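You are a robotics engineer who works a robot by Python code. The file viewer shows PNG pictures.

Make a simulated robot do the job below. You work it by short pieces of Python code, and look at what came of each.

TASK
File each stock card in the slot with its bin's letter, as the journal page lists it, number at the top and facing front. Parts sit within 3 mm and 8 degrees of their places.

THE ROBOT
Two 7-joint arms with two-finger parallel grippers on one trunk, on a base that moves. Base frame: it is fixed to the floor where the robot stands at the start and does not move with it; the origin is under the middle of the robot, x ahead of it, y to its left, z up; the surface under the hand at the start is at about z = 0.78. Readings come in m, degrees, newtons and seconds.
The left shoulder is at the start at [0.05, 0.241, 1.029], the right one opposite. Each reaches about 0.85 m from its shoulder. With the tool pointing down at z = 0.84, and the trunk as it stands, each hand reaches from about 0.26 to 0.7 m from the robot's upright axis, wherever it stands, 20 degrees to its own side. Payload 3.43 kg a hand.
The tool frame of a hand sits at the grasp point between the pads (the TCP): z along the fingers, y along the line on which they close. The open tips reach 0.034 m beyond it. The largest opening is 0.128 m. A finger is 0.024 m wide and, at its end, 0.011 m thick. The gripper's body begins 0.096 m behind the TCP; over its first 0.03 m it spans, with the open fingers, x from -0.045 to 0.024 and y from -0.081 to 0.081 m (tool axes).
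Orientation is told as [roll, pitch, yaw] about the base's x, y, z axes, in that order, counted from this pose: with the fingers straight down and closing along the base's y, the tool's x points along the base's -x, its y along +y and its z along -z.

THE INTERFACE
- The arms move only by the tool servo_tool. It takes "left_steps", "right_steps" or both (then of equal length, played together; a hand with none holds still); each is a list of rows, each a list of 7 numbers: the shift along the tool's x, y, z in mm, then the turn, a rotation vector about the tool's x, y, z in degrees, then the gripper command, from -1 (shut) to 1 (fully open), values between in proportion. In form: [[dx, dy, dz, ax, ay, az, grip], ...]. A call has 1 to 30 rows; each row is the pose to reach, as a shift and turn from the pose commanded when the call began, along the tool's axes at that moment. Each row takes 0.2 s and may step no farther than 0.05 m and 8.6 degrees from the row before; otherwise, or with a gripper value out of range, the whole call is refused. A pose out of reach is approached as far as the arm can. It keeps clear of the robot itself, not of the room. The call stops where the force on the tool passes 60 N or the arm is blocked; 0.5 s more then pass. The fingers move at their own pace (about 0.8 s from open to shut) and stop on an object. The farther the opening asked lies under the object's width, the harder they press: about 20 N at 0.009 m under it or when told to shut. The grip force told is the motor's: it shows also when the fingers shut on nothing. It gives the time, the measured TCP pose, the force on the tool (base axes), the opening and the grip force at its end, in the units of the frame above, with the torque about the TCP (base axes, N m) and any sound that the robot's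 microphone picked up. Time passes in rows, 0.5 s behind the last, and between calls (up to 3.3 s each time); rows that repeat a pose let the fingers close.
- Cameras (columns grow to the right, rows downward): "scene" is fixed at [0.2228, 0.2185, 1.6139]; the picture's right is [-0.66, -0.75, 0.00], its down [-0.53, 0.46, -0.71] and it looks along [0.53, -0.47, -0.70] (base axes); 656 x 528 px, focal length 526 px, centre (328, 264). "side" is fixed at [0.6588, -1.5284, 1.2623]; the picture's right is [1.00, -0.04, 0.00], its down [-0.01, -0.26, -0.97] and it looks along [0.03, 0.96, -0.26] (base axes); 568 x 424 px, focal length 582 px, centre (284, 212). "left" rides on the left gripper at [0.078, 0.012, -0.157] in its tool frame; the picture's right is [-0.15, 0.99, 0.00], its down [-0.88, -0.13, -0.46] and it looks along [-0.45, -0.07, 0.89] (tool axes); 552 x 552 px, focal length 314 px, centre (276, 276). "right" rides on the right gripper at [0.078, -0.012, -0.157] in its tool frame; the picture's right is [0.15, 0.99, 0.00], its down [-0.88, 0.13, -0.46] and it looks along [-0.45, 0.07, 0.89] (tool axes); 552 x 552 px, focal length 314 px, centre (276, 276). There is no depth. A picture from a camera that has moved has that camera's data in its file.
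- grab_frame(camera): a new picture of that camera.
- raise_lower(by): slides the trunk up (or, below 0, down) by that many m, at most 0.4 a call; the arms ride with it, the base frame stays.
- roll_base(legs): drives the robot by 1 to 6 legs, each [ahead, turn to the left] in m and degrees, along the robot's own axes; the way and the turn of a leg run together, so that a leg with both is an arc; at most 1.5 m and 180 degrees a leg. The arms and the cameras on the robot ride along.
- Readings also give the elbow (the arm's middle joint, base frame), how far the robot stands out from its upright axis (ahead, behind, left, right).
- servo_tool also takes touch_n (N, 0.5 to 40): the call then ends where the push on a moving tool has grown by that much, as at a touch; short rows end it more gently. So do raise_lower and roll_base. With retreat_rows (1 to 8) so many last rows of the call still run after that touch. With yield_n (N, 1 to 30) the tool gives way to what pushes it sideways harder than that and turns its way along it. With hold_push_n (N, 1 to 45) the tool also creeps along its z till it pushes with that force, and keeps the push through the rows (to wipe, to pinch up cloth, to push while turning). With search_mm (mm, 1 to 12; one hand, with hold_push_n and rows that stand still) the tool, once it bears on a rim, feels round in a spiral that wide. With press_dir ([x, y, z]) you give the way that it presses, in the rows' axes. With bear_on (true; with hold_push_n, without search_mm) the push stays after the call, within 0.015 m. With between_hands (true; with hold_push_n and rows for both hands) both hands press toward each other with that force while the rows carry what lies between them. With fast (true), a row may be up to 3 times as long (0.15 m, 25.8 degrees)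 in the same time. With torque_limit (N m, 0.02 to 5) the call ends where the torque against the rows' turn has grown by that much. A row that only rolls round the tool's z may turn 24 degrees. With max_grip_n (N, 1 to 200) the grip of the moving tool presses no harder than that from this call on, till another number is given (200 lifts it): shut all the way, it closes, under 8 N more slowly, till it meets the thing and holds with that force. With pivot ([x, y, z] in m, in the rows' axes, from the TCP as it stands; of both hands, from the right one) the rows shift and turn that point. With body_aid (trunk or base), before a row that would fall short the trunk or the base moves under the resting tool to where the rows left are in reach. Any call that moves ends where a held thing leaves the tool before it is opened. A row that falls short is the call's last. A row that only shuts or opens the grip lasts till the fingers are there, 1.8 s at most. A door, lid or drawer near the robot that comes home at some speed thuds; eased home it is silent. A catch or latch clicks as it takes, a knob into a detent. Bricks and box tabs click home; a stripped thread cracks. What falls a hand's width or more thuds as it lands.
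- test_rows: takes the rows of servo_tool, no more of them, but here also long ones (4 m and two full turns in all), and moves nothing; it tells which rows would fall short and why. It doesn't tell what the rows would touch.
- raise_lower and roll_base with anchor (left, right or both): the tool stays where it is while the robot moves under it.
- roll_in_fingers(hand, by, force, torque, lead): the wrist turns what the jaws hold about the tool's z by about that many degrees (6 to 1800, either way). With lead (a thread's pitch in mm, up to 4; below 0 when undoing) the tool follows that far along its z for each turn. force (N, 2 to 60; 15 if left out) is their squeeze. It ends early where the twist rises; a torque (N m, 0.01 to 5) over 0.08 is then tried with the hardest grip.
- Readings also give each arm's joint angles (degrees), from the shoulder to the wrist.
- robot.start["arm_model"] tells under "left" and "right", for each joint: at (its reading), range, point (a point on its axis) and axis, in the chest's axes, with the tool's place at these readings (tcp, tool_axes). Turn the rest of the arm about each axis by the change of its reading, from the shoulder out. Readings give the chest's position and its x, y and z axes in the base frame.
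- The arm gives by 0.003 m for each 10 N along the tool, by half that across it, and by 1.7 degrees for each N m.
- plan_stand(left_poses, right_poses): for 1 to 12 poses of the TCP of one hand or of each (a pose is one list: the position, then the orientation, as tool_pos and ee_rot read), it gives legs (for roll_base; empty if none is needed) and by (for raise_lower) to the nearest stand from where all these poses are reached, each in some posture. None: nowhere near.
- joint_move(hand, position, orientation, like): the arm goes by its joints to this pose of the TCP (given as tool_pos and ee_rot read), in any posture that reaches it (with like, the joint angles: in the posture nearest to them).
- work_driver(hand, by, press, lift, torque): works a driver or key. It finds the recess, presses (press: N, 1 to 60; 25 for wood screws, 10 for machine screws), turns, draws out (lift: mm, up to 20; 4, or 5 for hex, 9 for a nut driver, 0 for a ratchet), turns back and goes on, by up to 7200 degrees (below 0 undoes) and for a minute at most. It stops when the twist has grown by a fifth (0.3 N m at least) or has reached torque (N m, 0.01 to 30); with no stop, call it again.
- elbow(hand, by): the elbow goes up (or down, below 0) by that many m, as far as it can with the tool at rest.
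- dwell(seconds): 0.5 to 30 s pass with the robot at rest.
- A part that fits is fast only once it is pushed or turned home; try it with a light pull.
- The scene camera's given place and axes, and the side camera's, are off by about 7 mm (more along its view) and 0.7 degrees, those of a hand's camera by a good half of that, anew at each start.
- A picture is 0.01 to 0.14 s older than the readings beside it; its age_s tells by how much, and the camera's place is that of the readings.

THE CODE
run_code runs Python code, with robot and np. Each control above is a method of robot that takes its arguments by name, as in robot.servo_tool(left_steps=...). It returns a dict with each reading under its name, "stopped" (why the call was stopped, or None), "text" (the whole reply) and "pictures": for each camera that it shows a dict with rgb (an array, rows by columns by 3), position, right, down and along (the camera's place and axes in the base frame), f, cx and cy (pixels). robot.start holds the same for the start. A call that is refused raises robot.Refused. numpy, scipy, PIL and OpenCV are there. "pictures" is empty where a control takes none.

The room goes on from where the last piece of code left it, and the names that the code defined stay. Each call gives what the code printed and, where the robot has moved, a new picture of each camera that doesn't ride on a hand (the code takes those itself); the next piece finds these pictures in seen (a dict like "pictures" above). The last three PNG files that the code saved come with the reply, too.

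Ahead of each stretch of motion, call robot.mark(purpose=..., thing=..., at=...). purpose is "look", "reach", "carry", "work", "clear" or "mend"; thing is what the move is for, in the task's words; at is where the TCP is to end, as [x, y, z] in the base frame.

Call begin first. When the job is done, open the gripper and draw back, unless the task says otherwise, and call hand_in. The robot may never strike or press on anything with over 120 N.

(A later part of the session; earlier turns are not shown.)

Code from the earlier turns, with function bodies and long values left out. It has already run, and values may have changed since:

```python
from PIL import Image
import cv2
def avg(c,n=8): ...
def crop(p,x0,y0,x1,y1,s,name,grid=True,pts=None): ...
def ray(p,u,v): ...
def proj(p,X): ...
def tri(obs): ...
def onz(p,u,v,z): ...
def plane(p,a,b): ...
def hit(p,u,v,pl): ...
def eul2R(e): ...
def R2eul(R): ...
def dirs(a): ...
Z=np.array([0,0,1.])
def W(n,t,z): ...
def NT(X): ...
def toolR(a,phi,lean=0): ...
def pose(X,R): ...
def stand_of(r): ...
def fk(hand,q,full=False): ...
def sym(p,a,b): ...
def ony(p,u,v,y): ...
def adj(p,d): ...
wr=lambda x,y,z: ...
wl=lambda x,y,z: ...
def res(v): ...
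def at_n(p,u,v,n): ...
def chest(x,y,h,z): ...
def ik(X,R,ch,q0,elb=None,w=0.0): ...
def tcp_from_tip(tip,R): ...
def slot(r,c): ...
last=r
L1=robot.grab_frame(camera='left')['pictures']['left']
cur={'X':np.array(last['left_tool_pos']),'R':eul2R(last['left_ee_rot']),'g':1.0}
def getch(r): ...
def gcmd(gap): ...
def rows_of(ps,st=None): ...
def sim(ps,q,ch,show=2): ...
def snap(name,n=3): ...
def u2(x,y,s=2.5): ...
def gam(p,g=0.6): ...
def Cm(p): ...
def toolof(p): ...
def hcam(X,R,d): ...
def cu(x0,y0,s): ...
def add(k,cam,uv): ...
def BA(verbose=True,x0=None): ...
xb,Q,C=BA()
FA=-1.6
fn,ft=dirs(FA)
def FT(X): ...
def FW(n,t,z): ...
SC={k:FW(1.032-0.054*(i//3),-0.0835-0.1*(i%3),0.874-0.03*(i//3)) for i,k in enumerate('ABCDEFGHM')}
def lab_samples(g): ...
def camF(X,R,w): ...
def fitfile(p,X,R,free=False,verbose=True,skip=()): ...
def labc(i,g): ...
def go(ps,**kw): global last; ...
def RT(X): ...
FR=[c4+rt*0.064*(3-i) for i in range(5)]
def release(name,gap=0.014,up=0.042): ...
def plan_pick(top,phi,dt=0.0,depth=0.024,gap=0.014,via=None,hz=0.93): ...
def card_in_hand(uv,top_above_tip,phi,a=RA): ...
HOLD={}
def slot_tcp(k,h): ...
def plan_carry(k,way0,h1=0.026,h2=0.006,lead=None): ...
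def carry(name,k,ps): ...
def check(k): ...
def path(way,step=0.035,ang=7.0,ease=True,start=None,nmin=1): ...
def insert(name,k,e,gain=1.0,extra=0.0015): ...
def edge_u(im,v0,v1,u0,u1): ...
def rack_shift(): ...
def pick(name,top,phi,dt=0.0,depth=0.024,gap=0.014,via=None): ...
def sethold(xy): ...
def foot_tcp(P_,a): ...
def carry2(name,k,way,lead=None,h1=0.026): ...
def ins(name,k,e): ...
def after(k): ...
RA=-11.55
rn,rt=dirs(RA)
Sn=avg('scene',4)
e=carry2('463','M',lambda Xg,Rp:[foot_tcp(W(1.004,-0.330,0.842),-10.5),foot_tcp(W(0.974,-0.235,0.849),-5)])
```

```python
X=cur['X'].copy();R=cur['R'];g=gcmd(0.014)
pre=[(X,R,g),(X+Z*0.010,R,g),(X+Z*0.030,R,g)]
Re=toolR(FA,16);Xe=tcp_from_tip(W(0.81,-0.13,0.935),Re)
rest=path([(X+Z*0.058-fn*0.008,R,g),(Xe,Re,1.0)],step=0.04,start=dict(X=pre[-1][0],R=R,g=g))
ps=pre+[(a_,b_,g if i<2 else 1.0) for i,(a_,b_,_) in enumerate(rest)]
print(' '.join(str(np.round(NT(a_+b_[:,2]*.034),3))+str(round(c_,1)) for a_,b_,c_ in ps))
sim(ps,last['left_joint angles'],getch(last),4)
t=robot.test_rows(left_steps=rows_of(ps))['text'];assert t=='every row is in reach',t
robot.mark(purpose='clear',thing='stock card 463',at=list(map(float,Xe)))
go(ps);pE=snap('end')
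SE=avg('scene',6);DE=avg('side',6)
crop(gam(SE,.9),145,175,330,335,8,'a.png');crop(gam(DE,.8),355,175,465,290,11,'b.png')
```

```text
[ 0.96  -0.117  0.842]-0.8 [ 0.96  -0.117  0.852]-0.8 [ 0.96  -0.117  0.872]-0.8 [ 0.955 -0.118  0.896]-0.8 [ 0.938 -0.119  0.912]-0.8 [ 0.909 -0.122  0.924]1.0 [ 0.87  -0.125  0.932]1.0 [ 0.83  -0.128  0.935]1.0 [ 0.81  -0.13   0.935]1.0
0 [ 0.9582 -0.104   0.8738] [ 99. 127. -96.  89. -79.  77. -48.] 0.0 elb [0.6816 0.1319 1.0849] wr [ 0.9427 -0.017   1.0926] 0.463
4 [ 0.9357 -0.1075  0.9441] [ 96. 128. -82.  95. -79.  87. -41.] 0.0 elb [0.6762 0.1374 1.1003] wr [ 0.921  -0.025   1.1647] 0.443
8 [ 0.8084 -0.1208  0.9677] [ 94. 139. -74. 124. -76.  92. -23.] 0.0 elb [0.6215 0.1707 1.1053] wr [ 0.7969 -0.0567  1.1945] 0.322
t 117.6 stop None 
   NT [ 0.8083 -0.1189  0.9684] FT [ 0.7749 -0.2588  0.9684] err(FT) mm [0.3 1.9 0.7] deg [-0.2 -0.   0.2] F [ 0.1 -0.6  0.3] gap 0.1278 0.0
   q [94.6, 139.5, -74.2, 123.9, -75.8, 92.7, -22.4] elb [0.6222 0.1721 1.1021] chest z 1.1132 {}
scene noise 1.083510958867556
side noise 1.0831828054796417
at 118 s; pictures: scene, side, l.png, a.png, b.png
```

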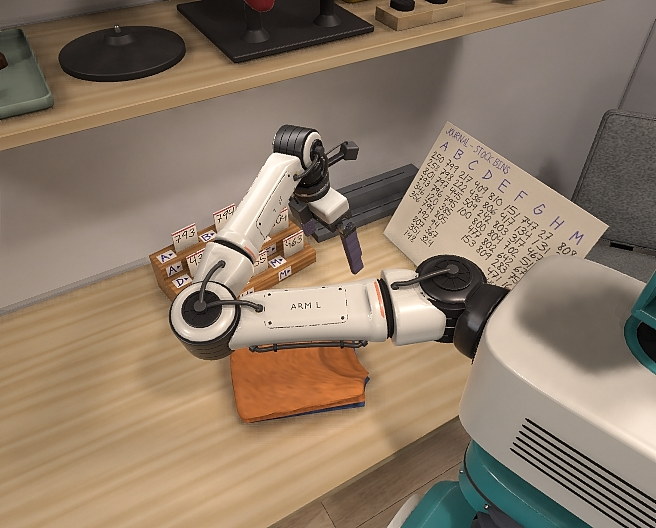

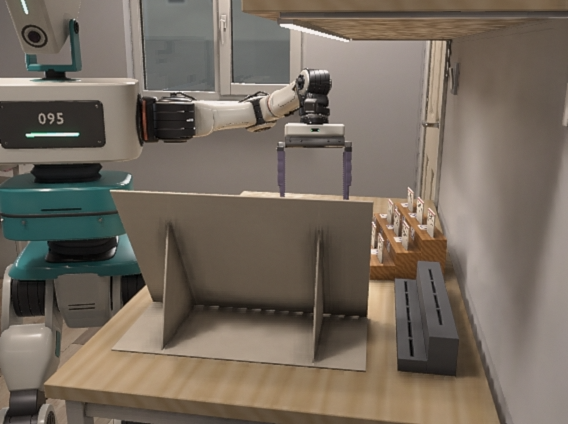

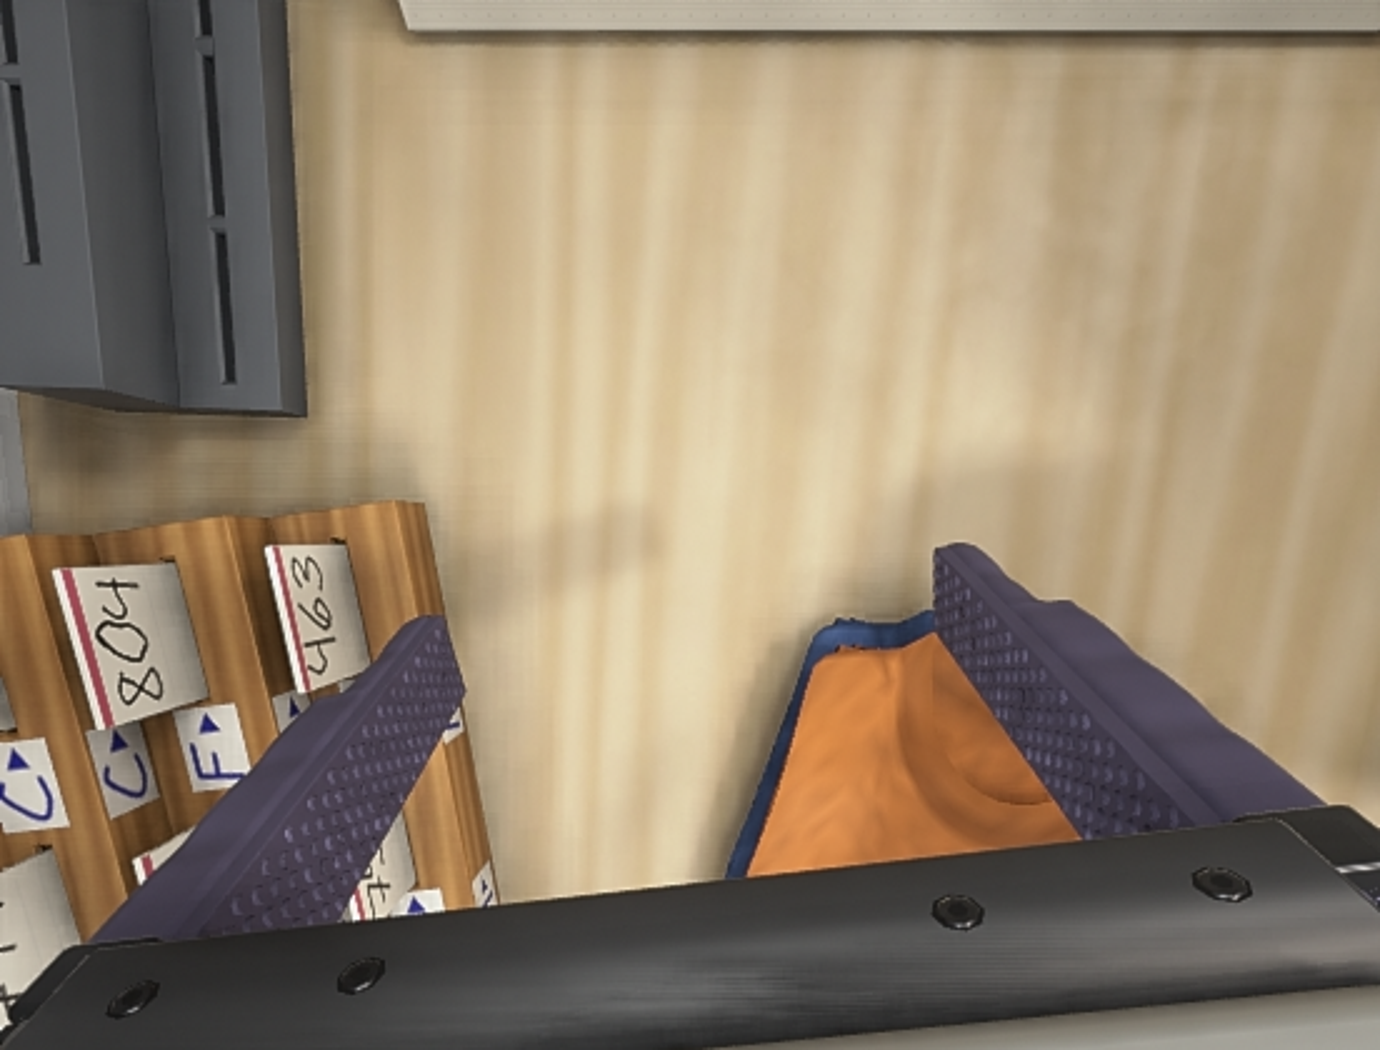

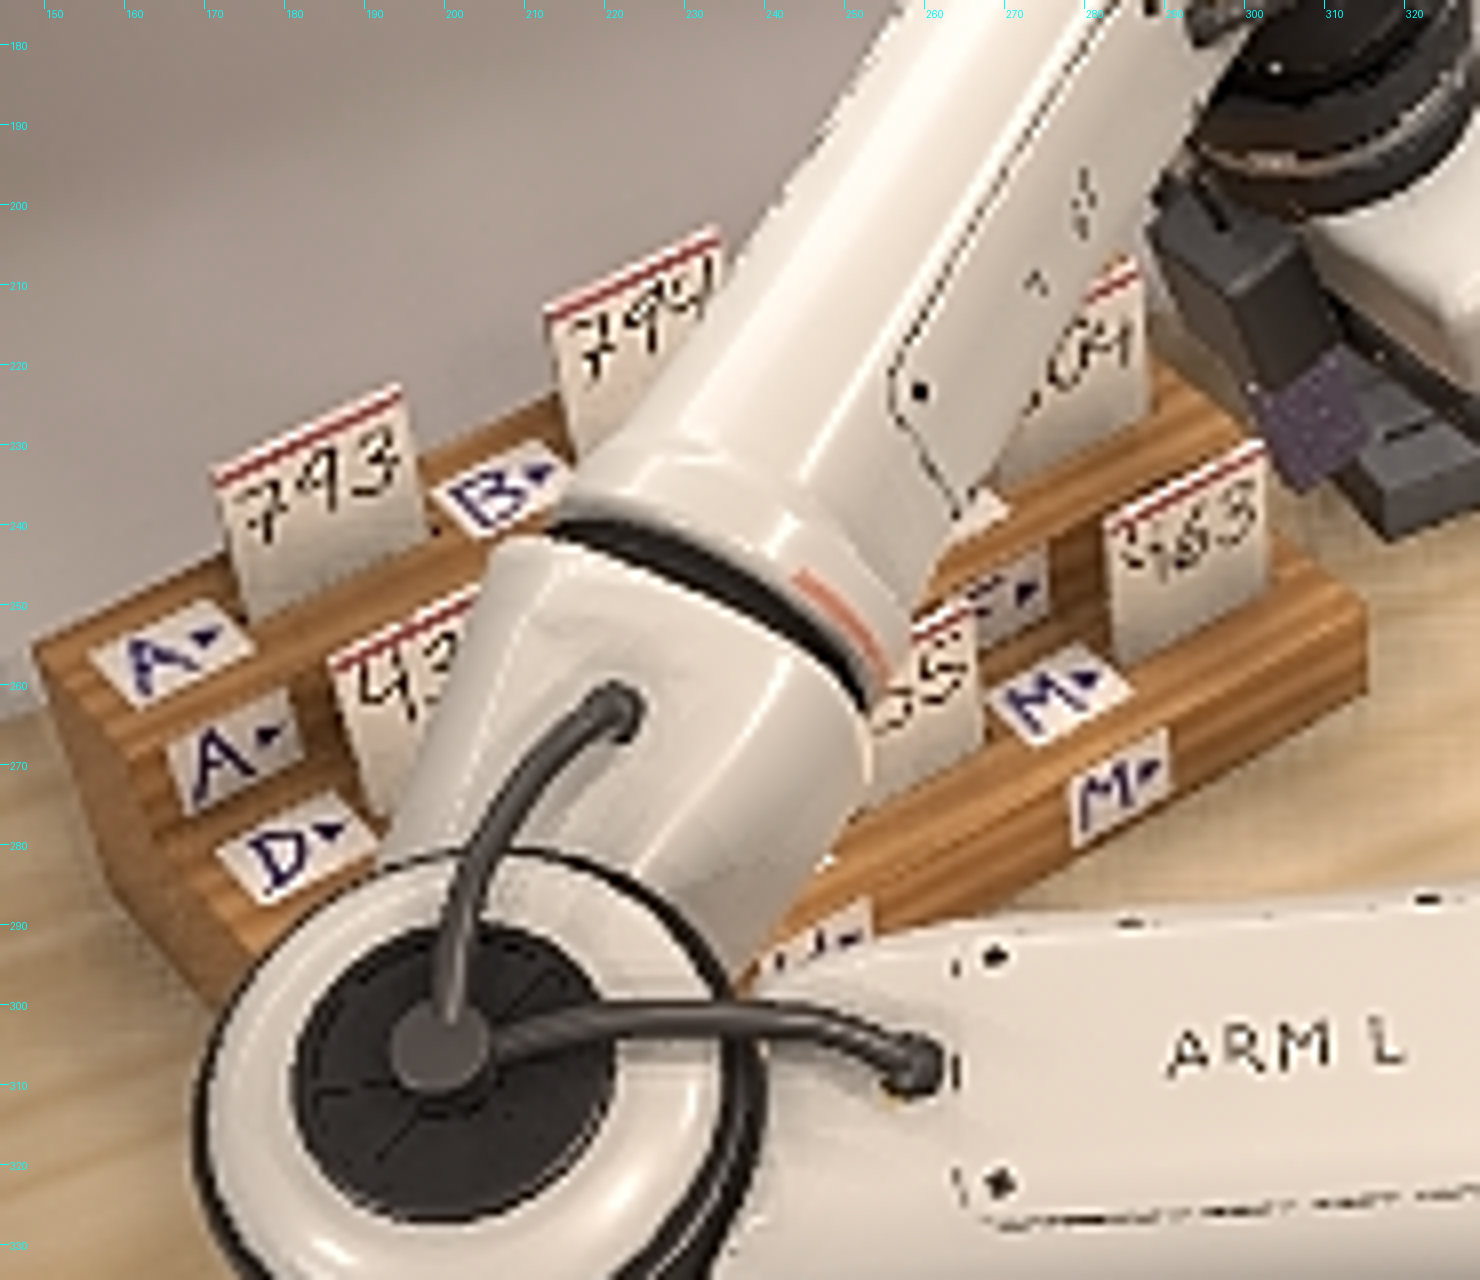

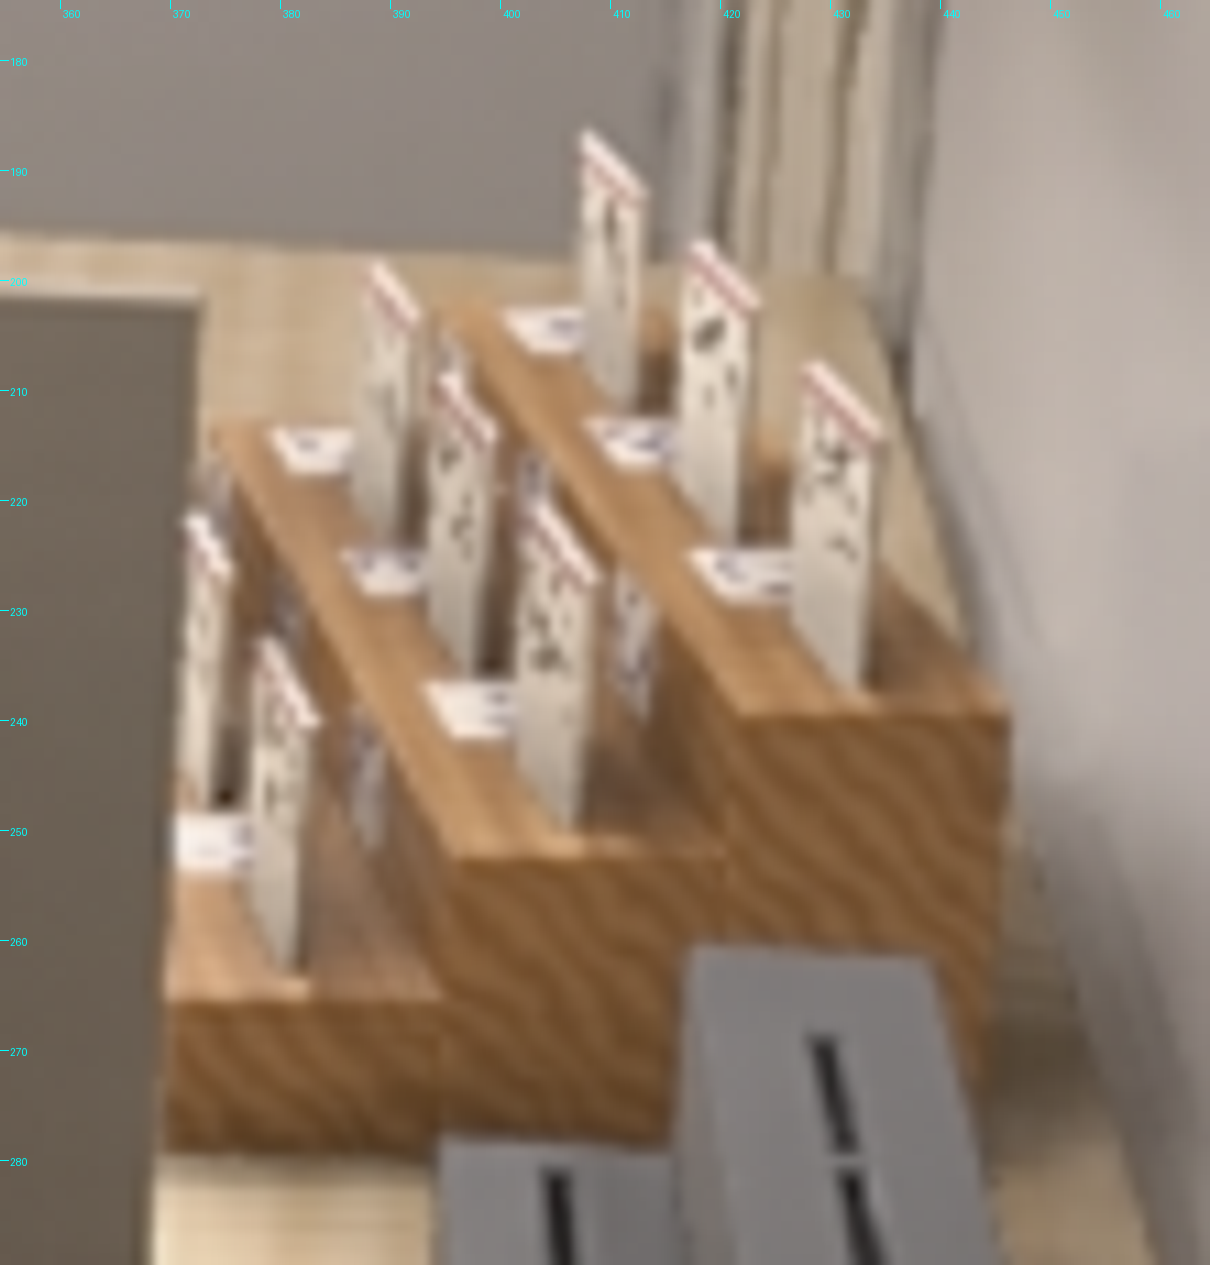

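```python
ds=cu(355,175,11);s1=cu(145,180,8);s2=cu(145,175,8)
M={'A':(s1(400,343),ds(643,197)),'B':(s1(716,184),ds(757,303)),'C':(s1(1018,43),ds(884,438)),'D':(s1(521,531),ds(421,318)),'E':(s1(840,372),ds(495,435)),'F':(s2(1137,256),ds(598,572)),'H':(s1(968,563),ds(231,571)),'M':(s2(1262,440),ds(316,718))}
for k,(a_,b_) in M.items():
    X,e_=tri([(C['S'],*a_),(C['D'],*b_)]);print(k,np.round(FT(X-(SC[k]-ft*.027+Z*.051))*1000,1))
print('G',np.round(FT(onz(C['S'],*s1(650,728),SC['G'][2]+.0515)-(SC['G']-ft*.027+Z*.051))*1000,1))
rack_shift()
o=Q['jtf'];ex=Q['jbn']-Q['jbf'];ey=Q['jbf']-Q['jtf']
uu,vv=np.meshgrid(np.linspace(0,1,1260),np.linspace(0,1,900))
Pw=o+uu[...,None]*ex+vv[...,None]*ey
ims=[]
for cam_,pic in ((C['S'],SE),(C['L1'],L1)):
    uv=proj(cam_,Pw).astype(np.float32);ims.append(cv2.remap(np.array(pic['rgb'],np.float32),uv[...,0],uv[...,1],cv2.INTER_CUBIC))
Image.fromarray(np.clip(np.vstack(ims),0,255).astype(np.uint8)).save('a.png')
```

```text
A [-1.7 -0.5  0.8]
B [0.6 1.  1.8]
C [1.6 0.  0.7]
D [ 2.9 -0.4  1.3]
E [0.8 1.8 1.8]
F [1.5 1.2 2.6]
H [0.2 2.2 1.3]
M [1.3 1.6 1.7]
G [1.3 0.  0.5]
rack shift mm at t=-0.52, -0.22: 4.82 0.73
at 118 s; pictures: a.png
```

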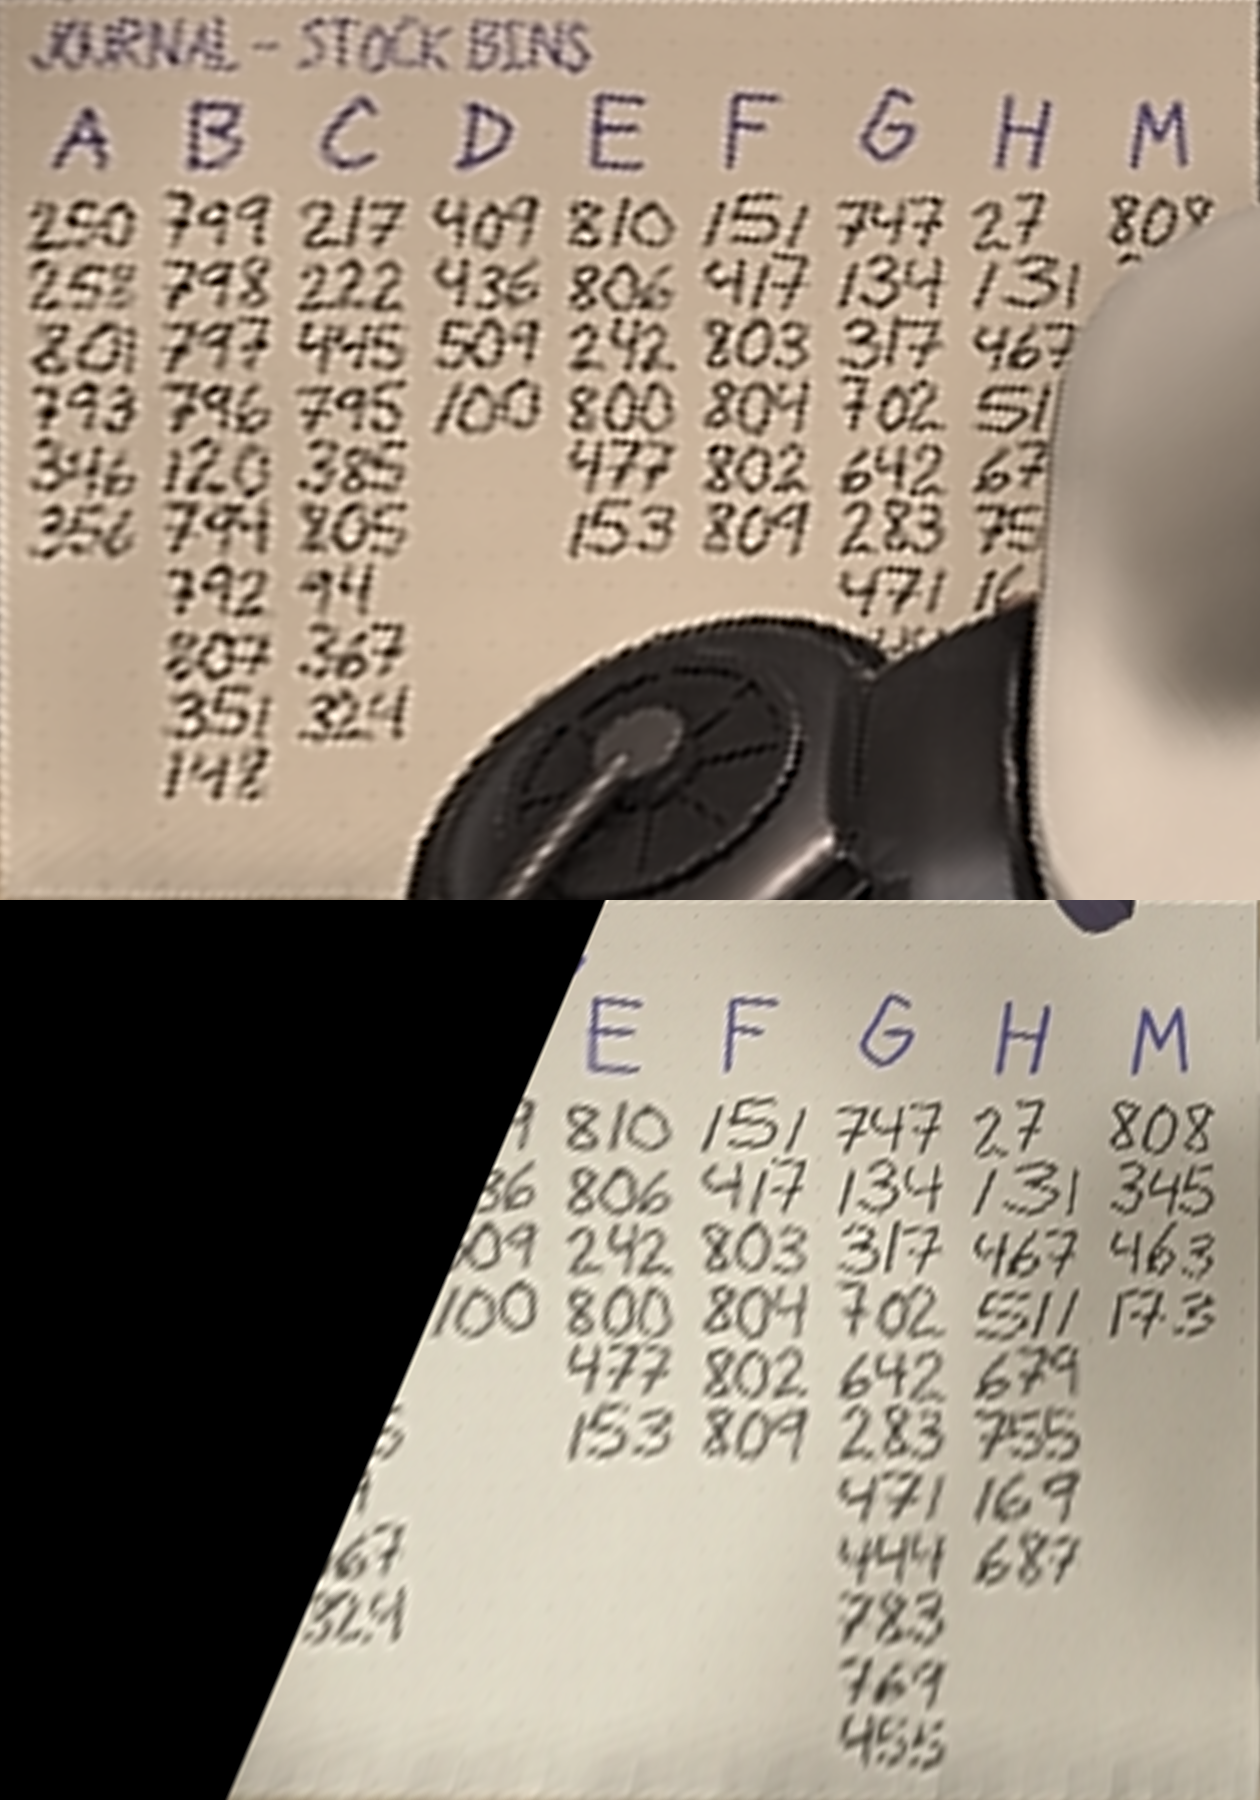

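Request:
hand_in()

```text
Handed in.
```

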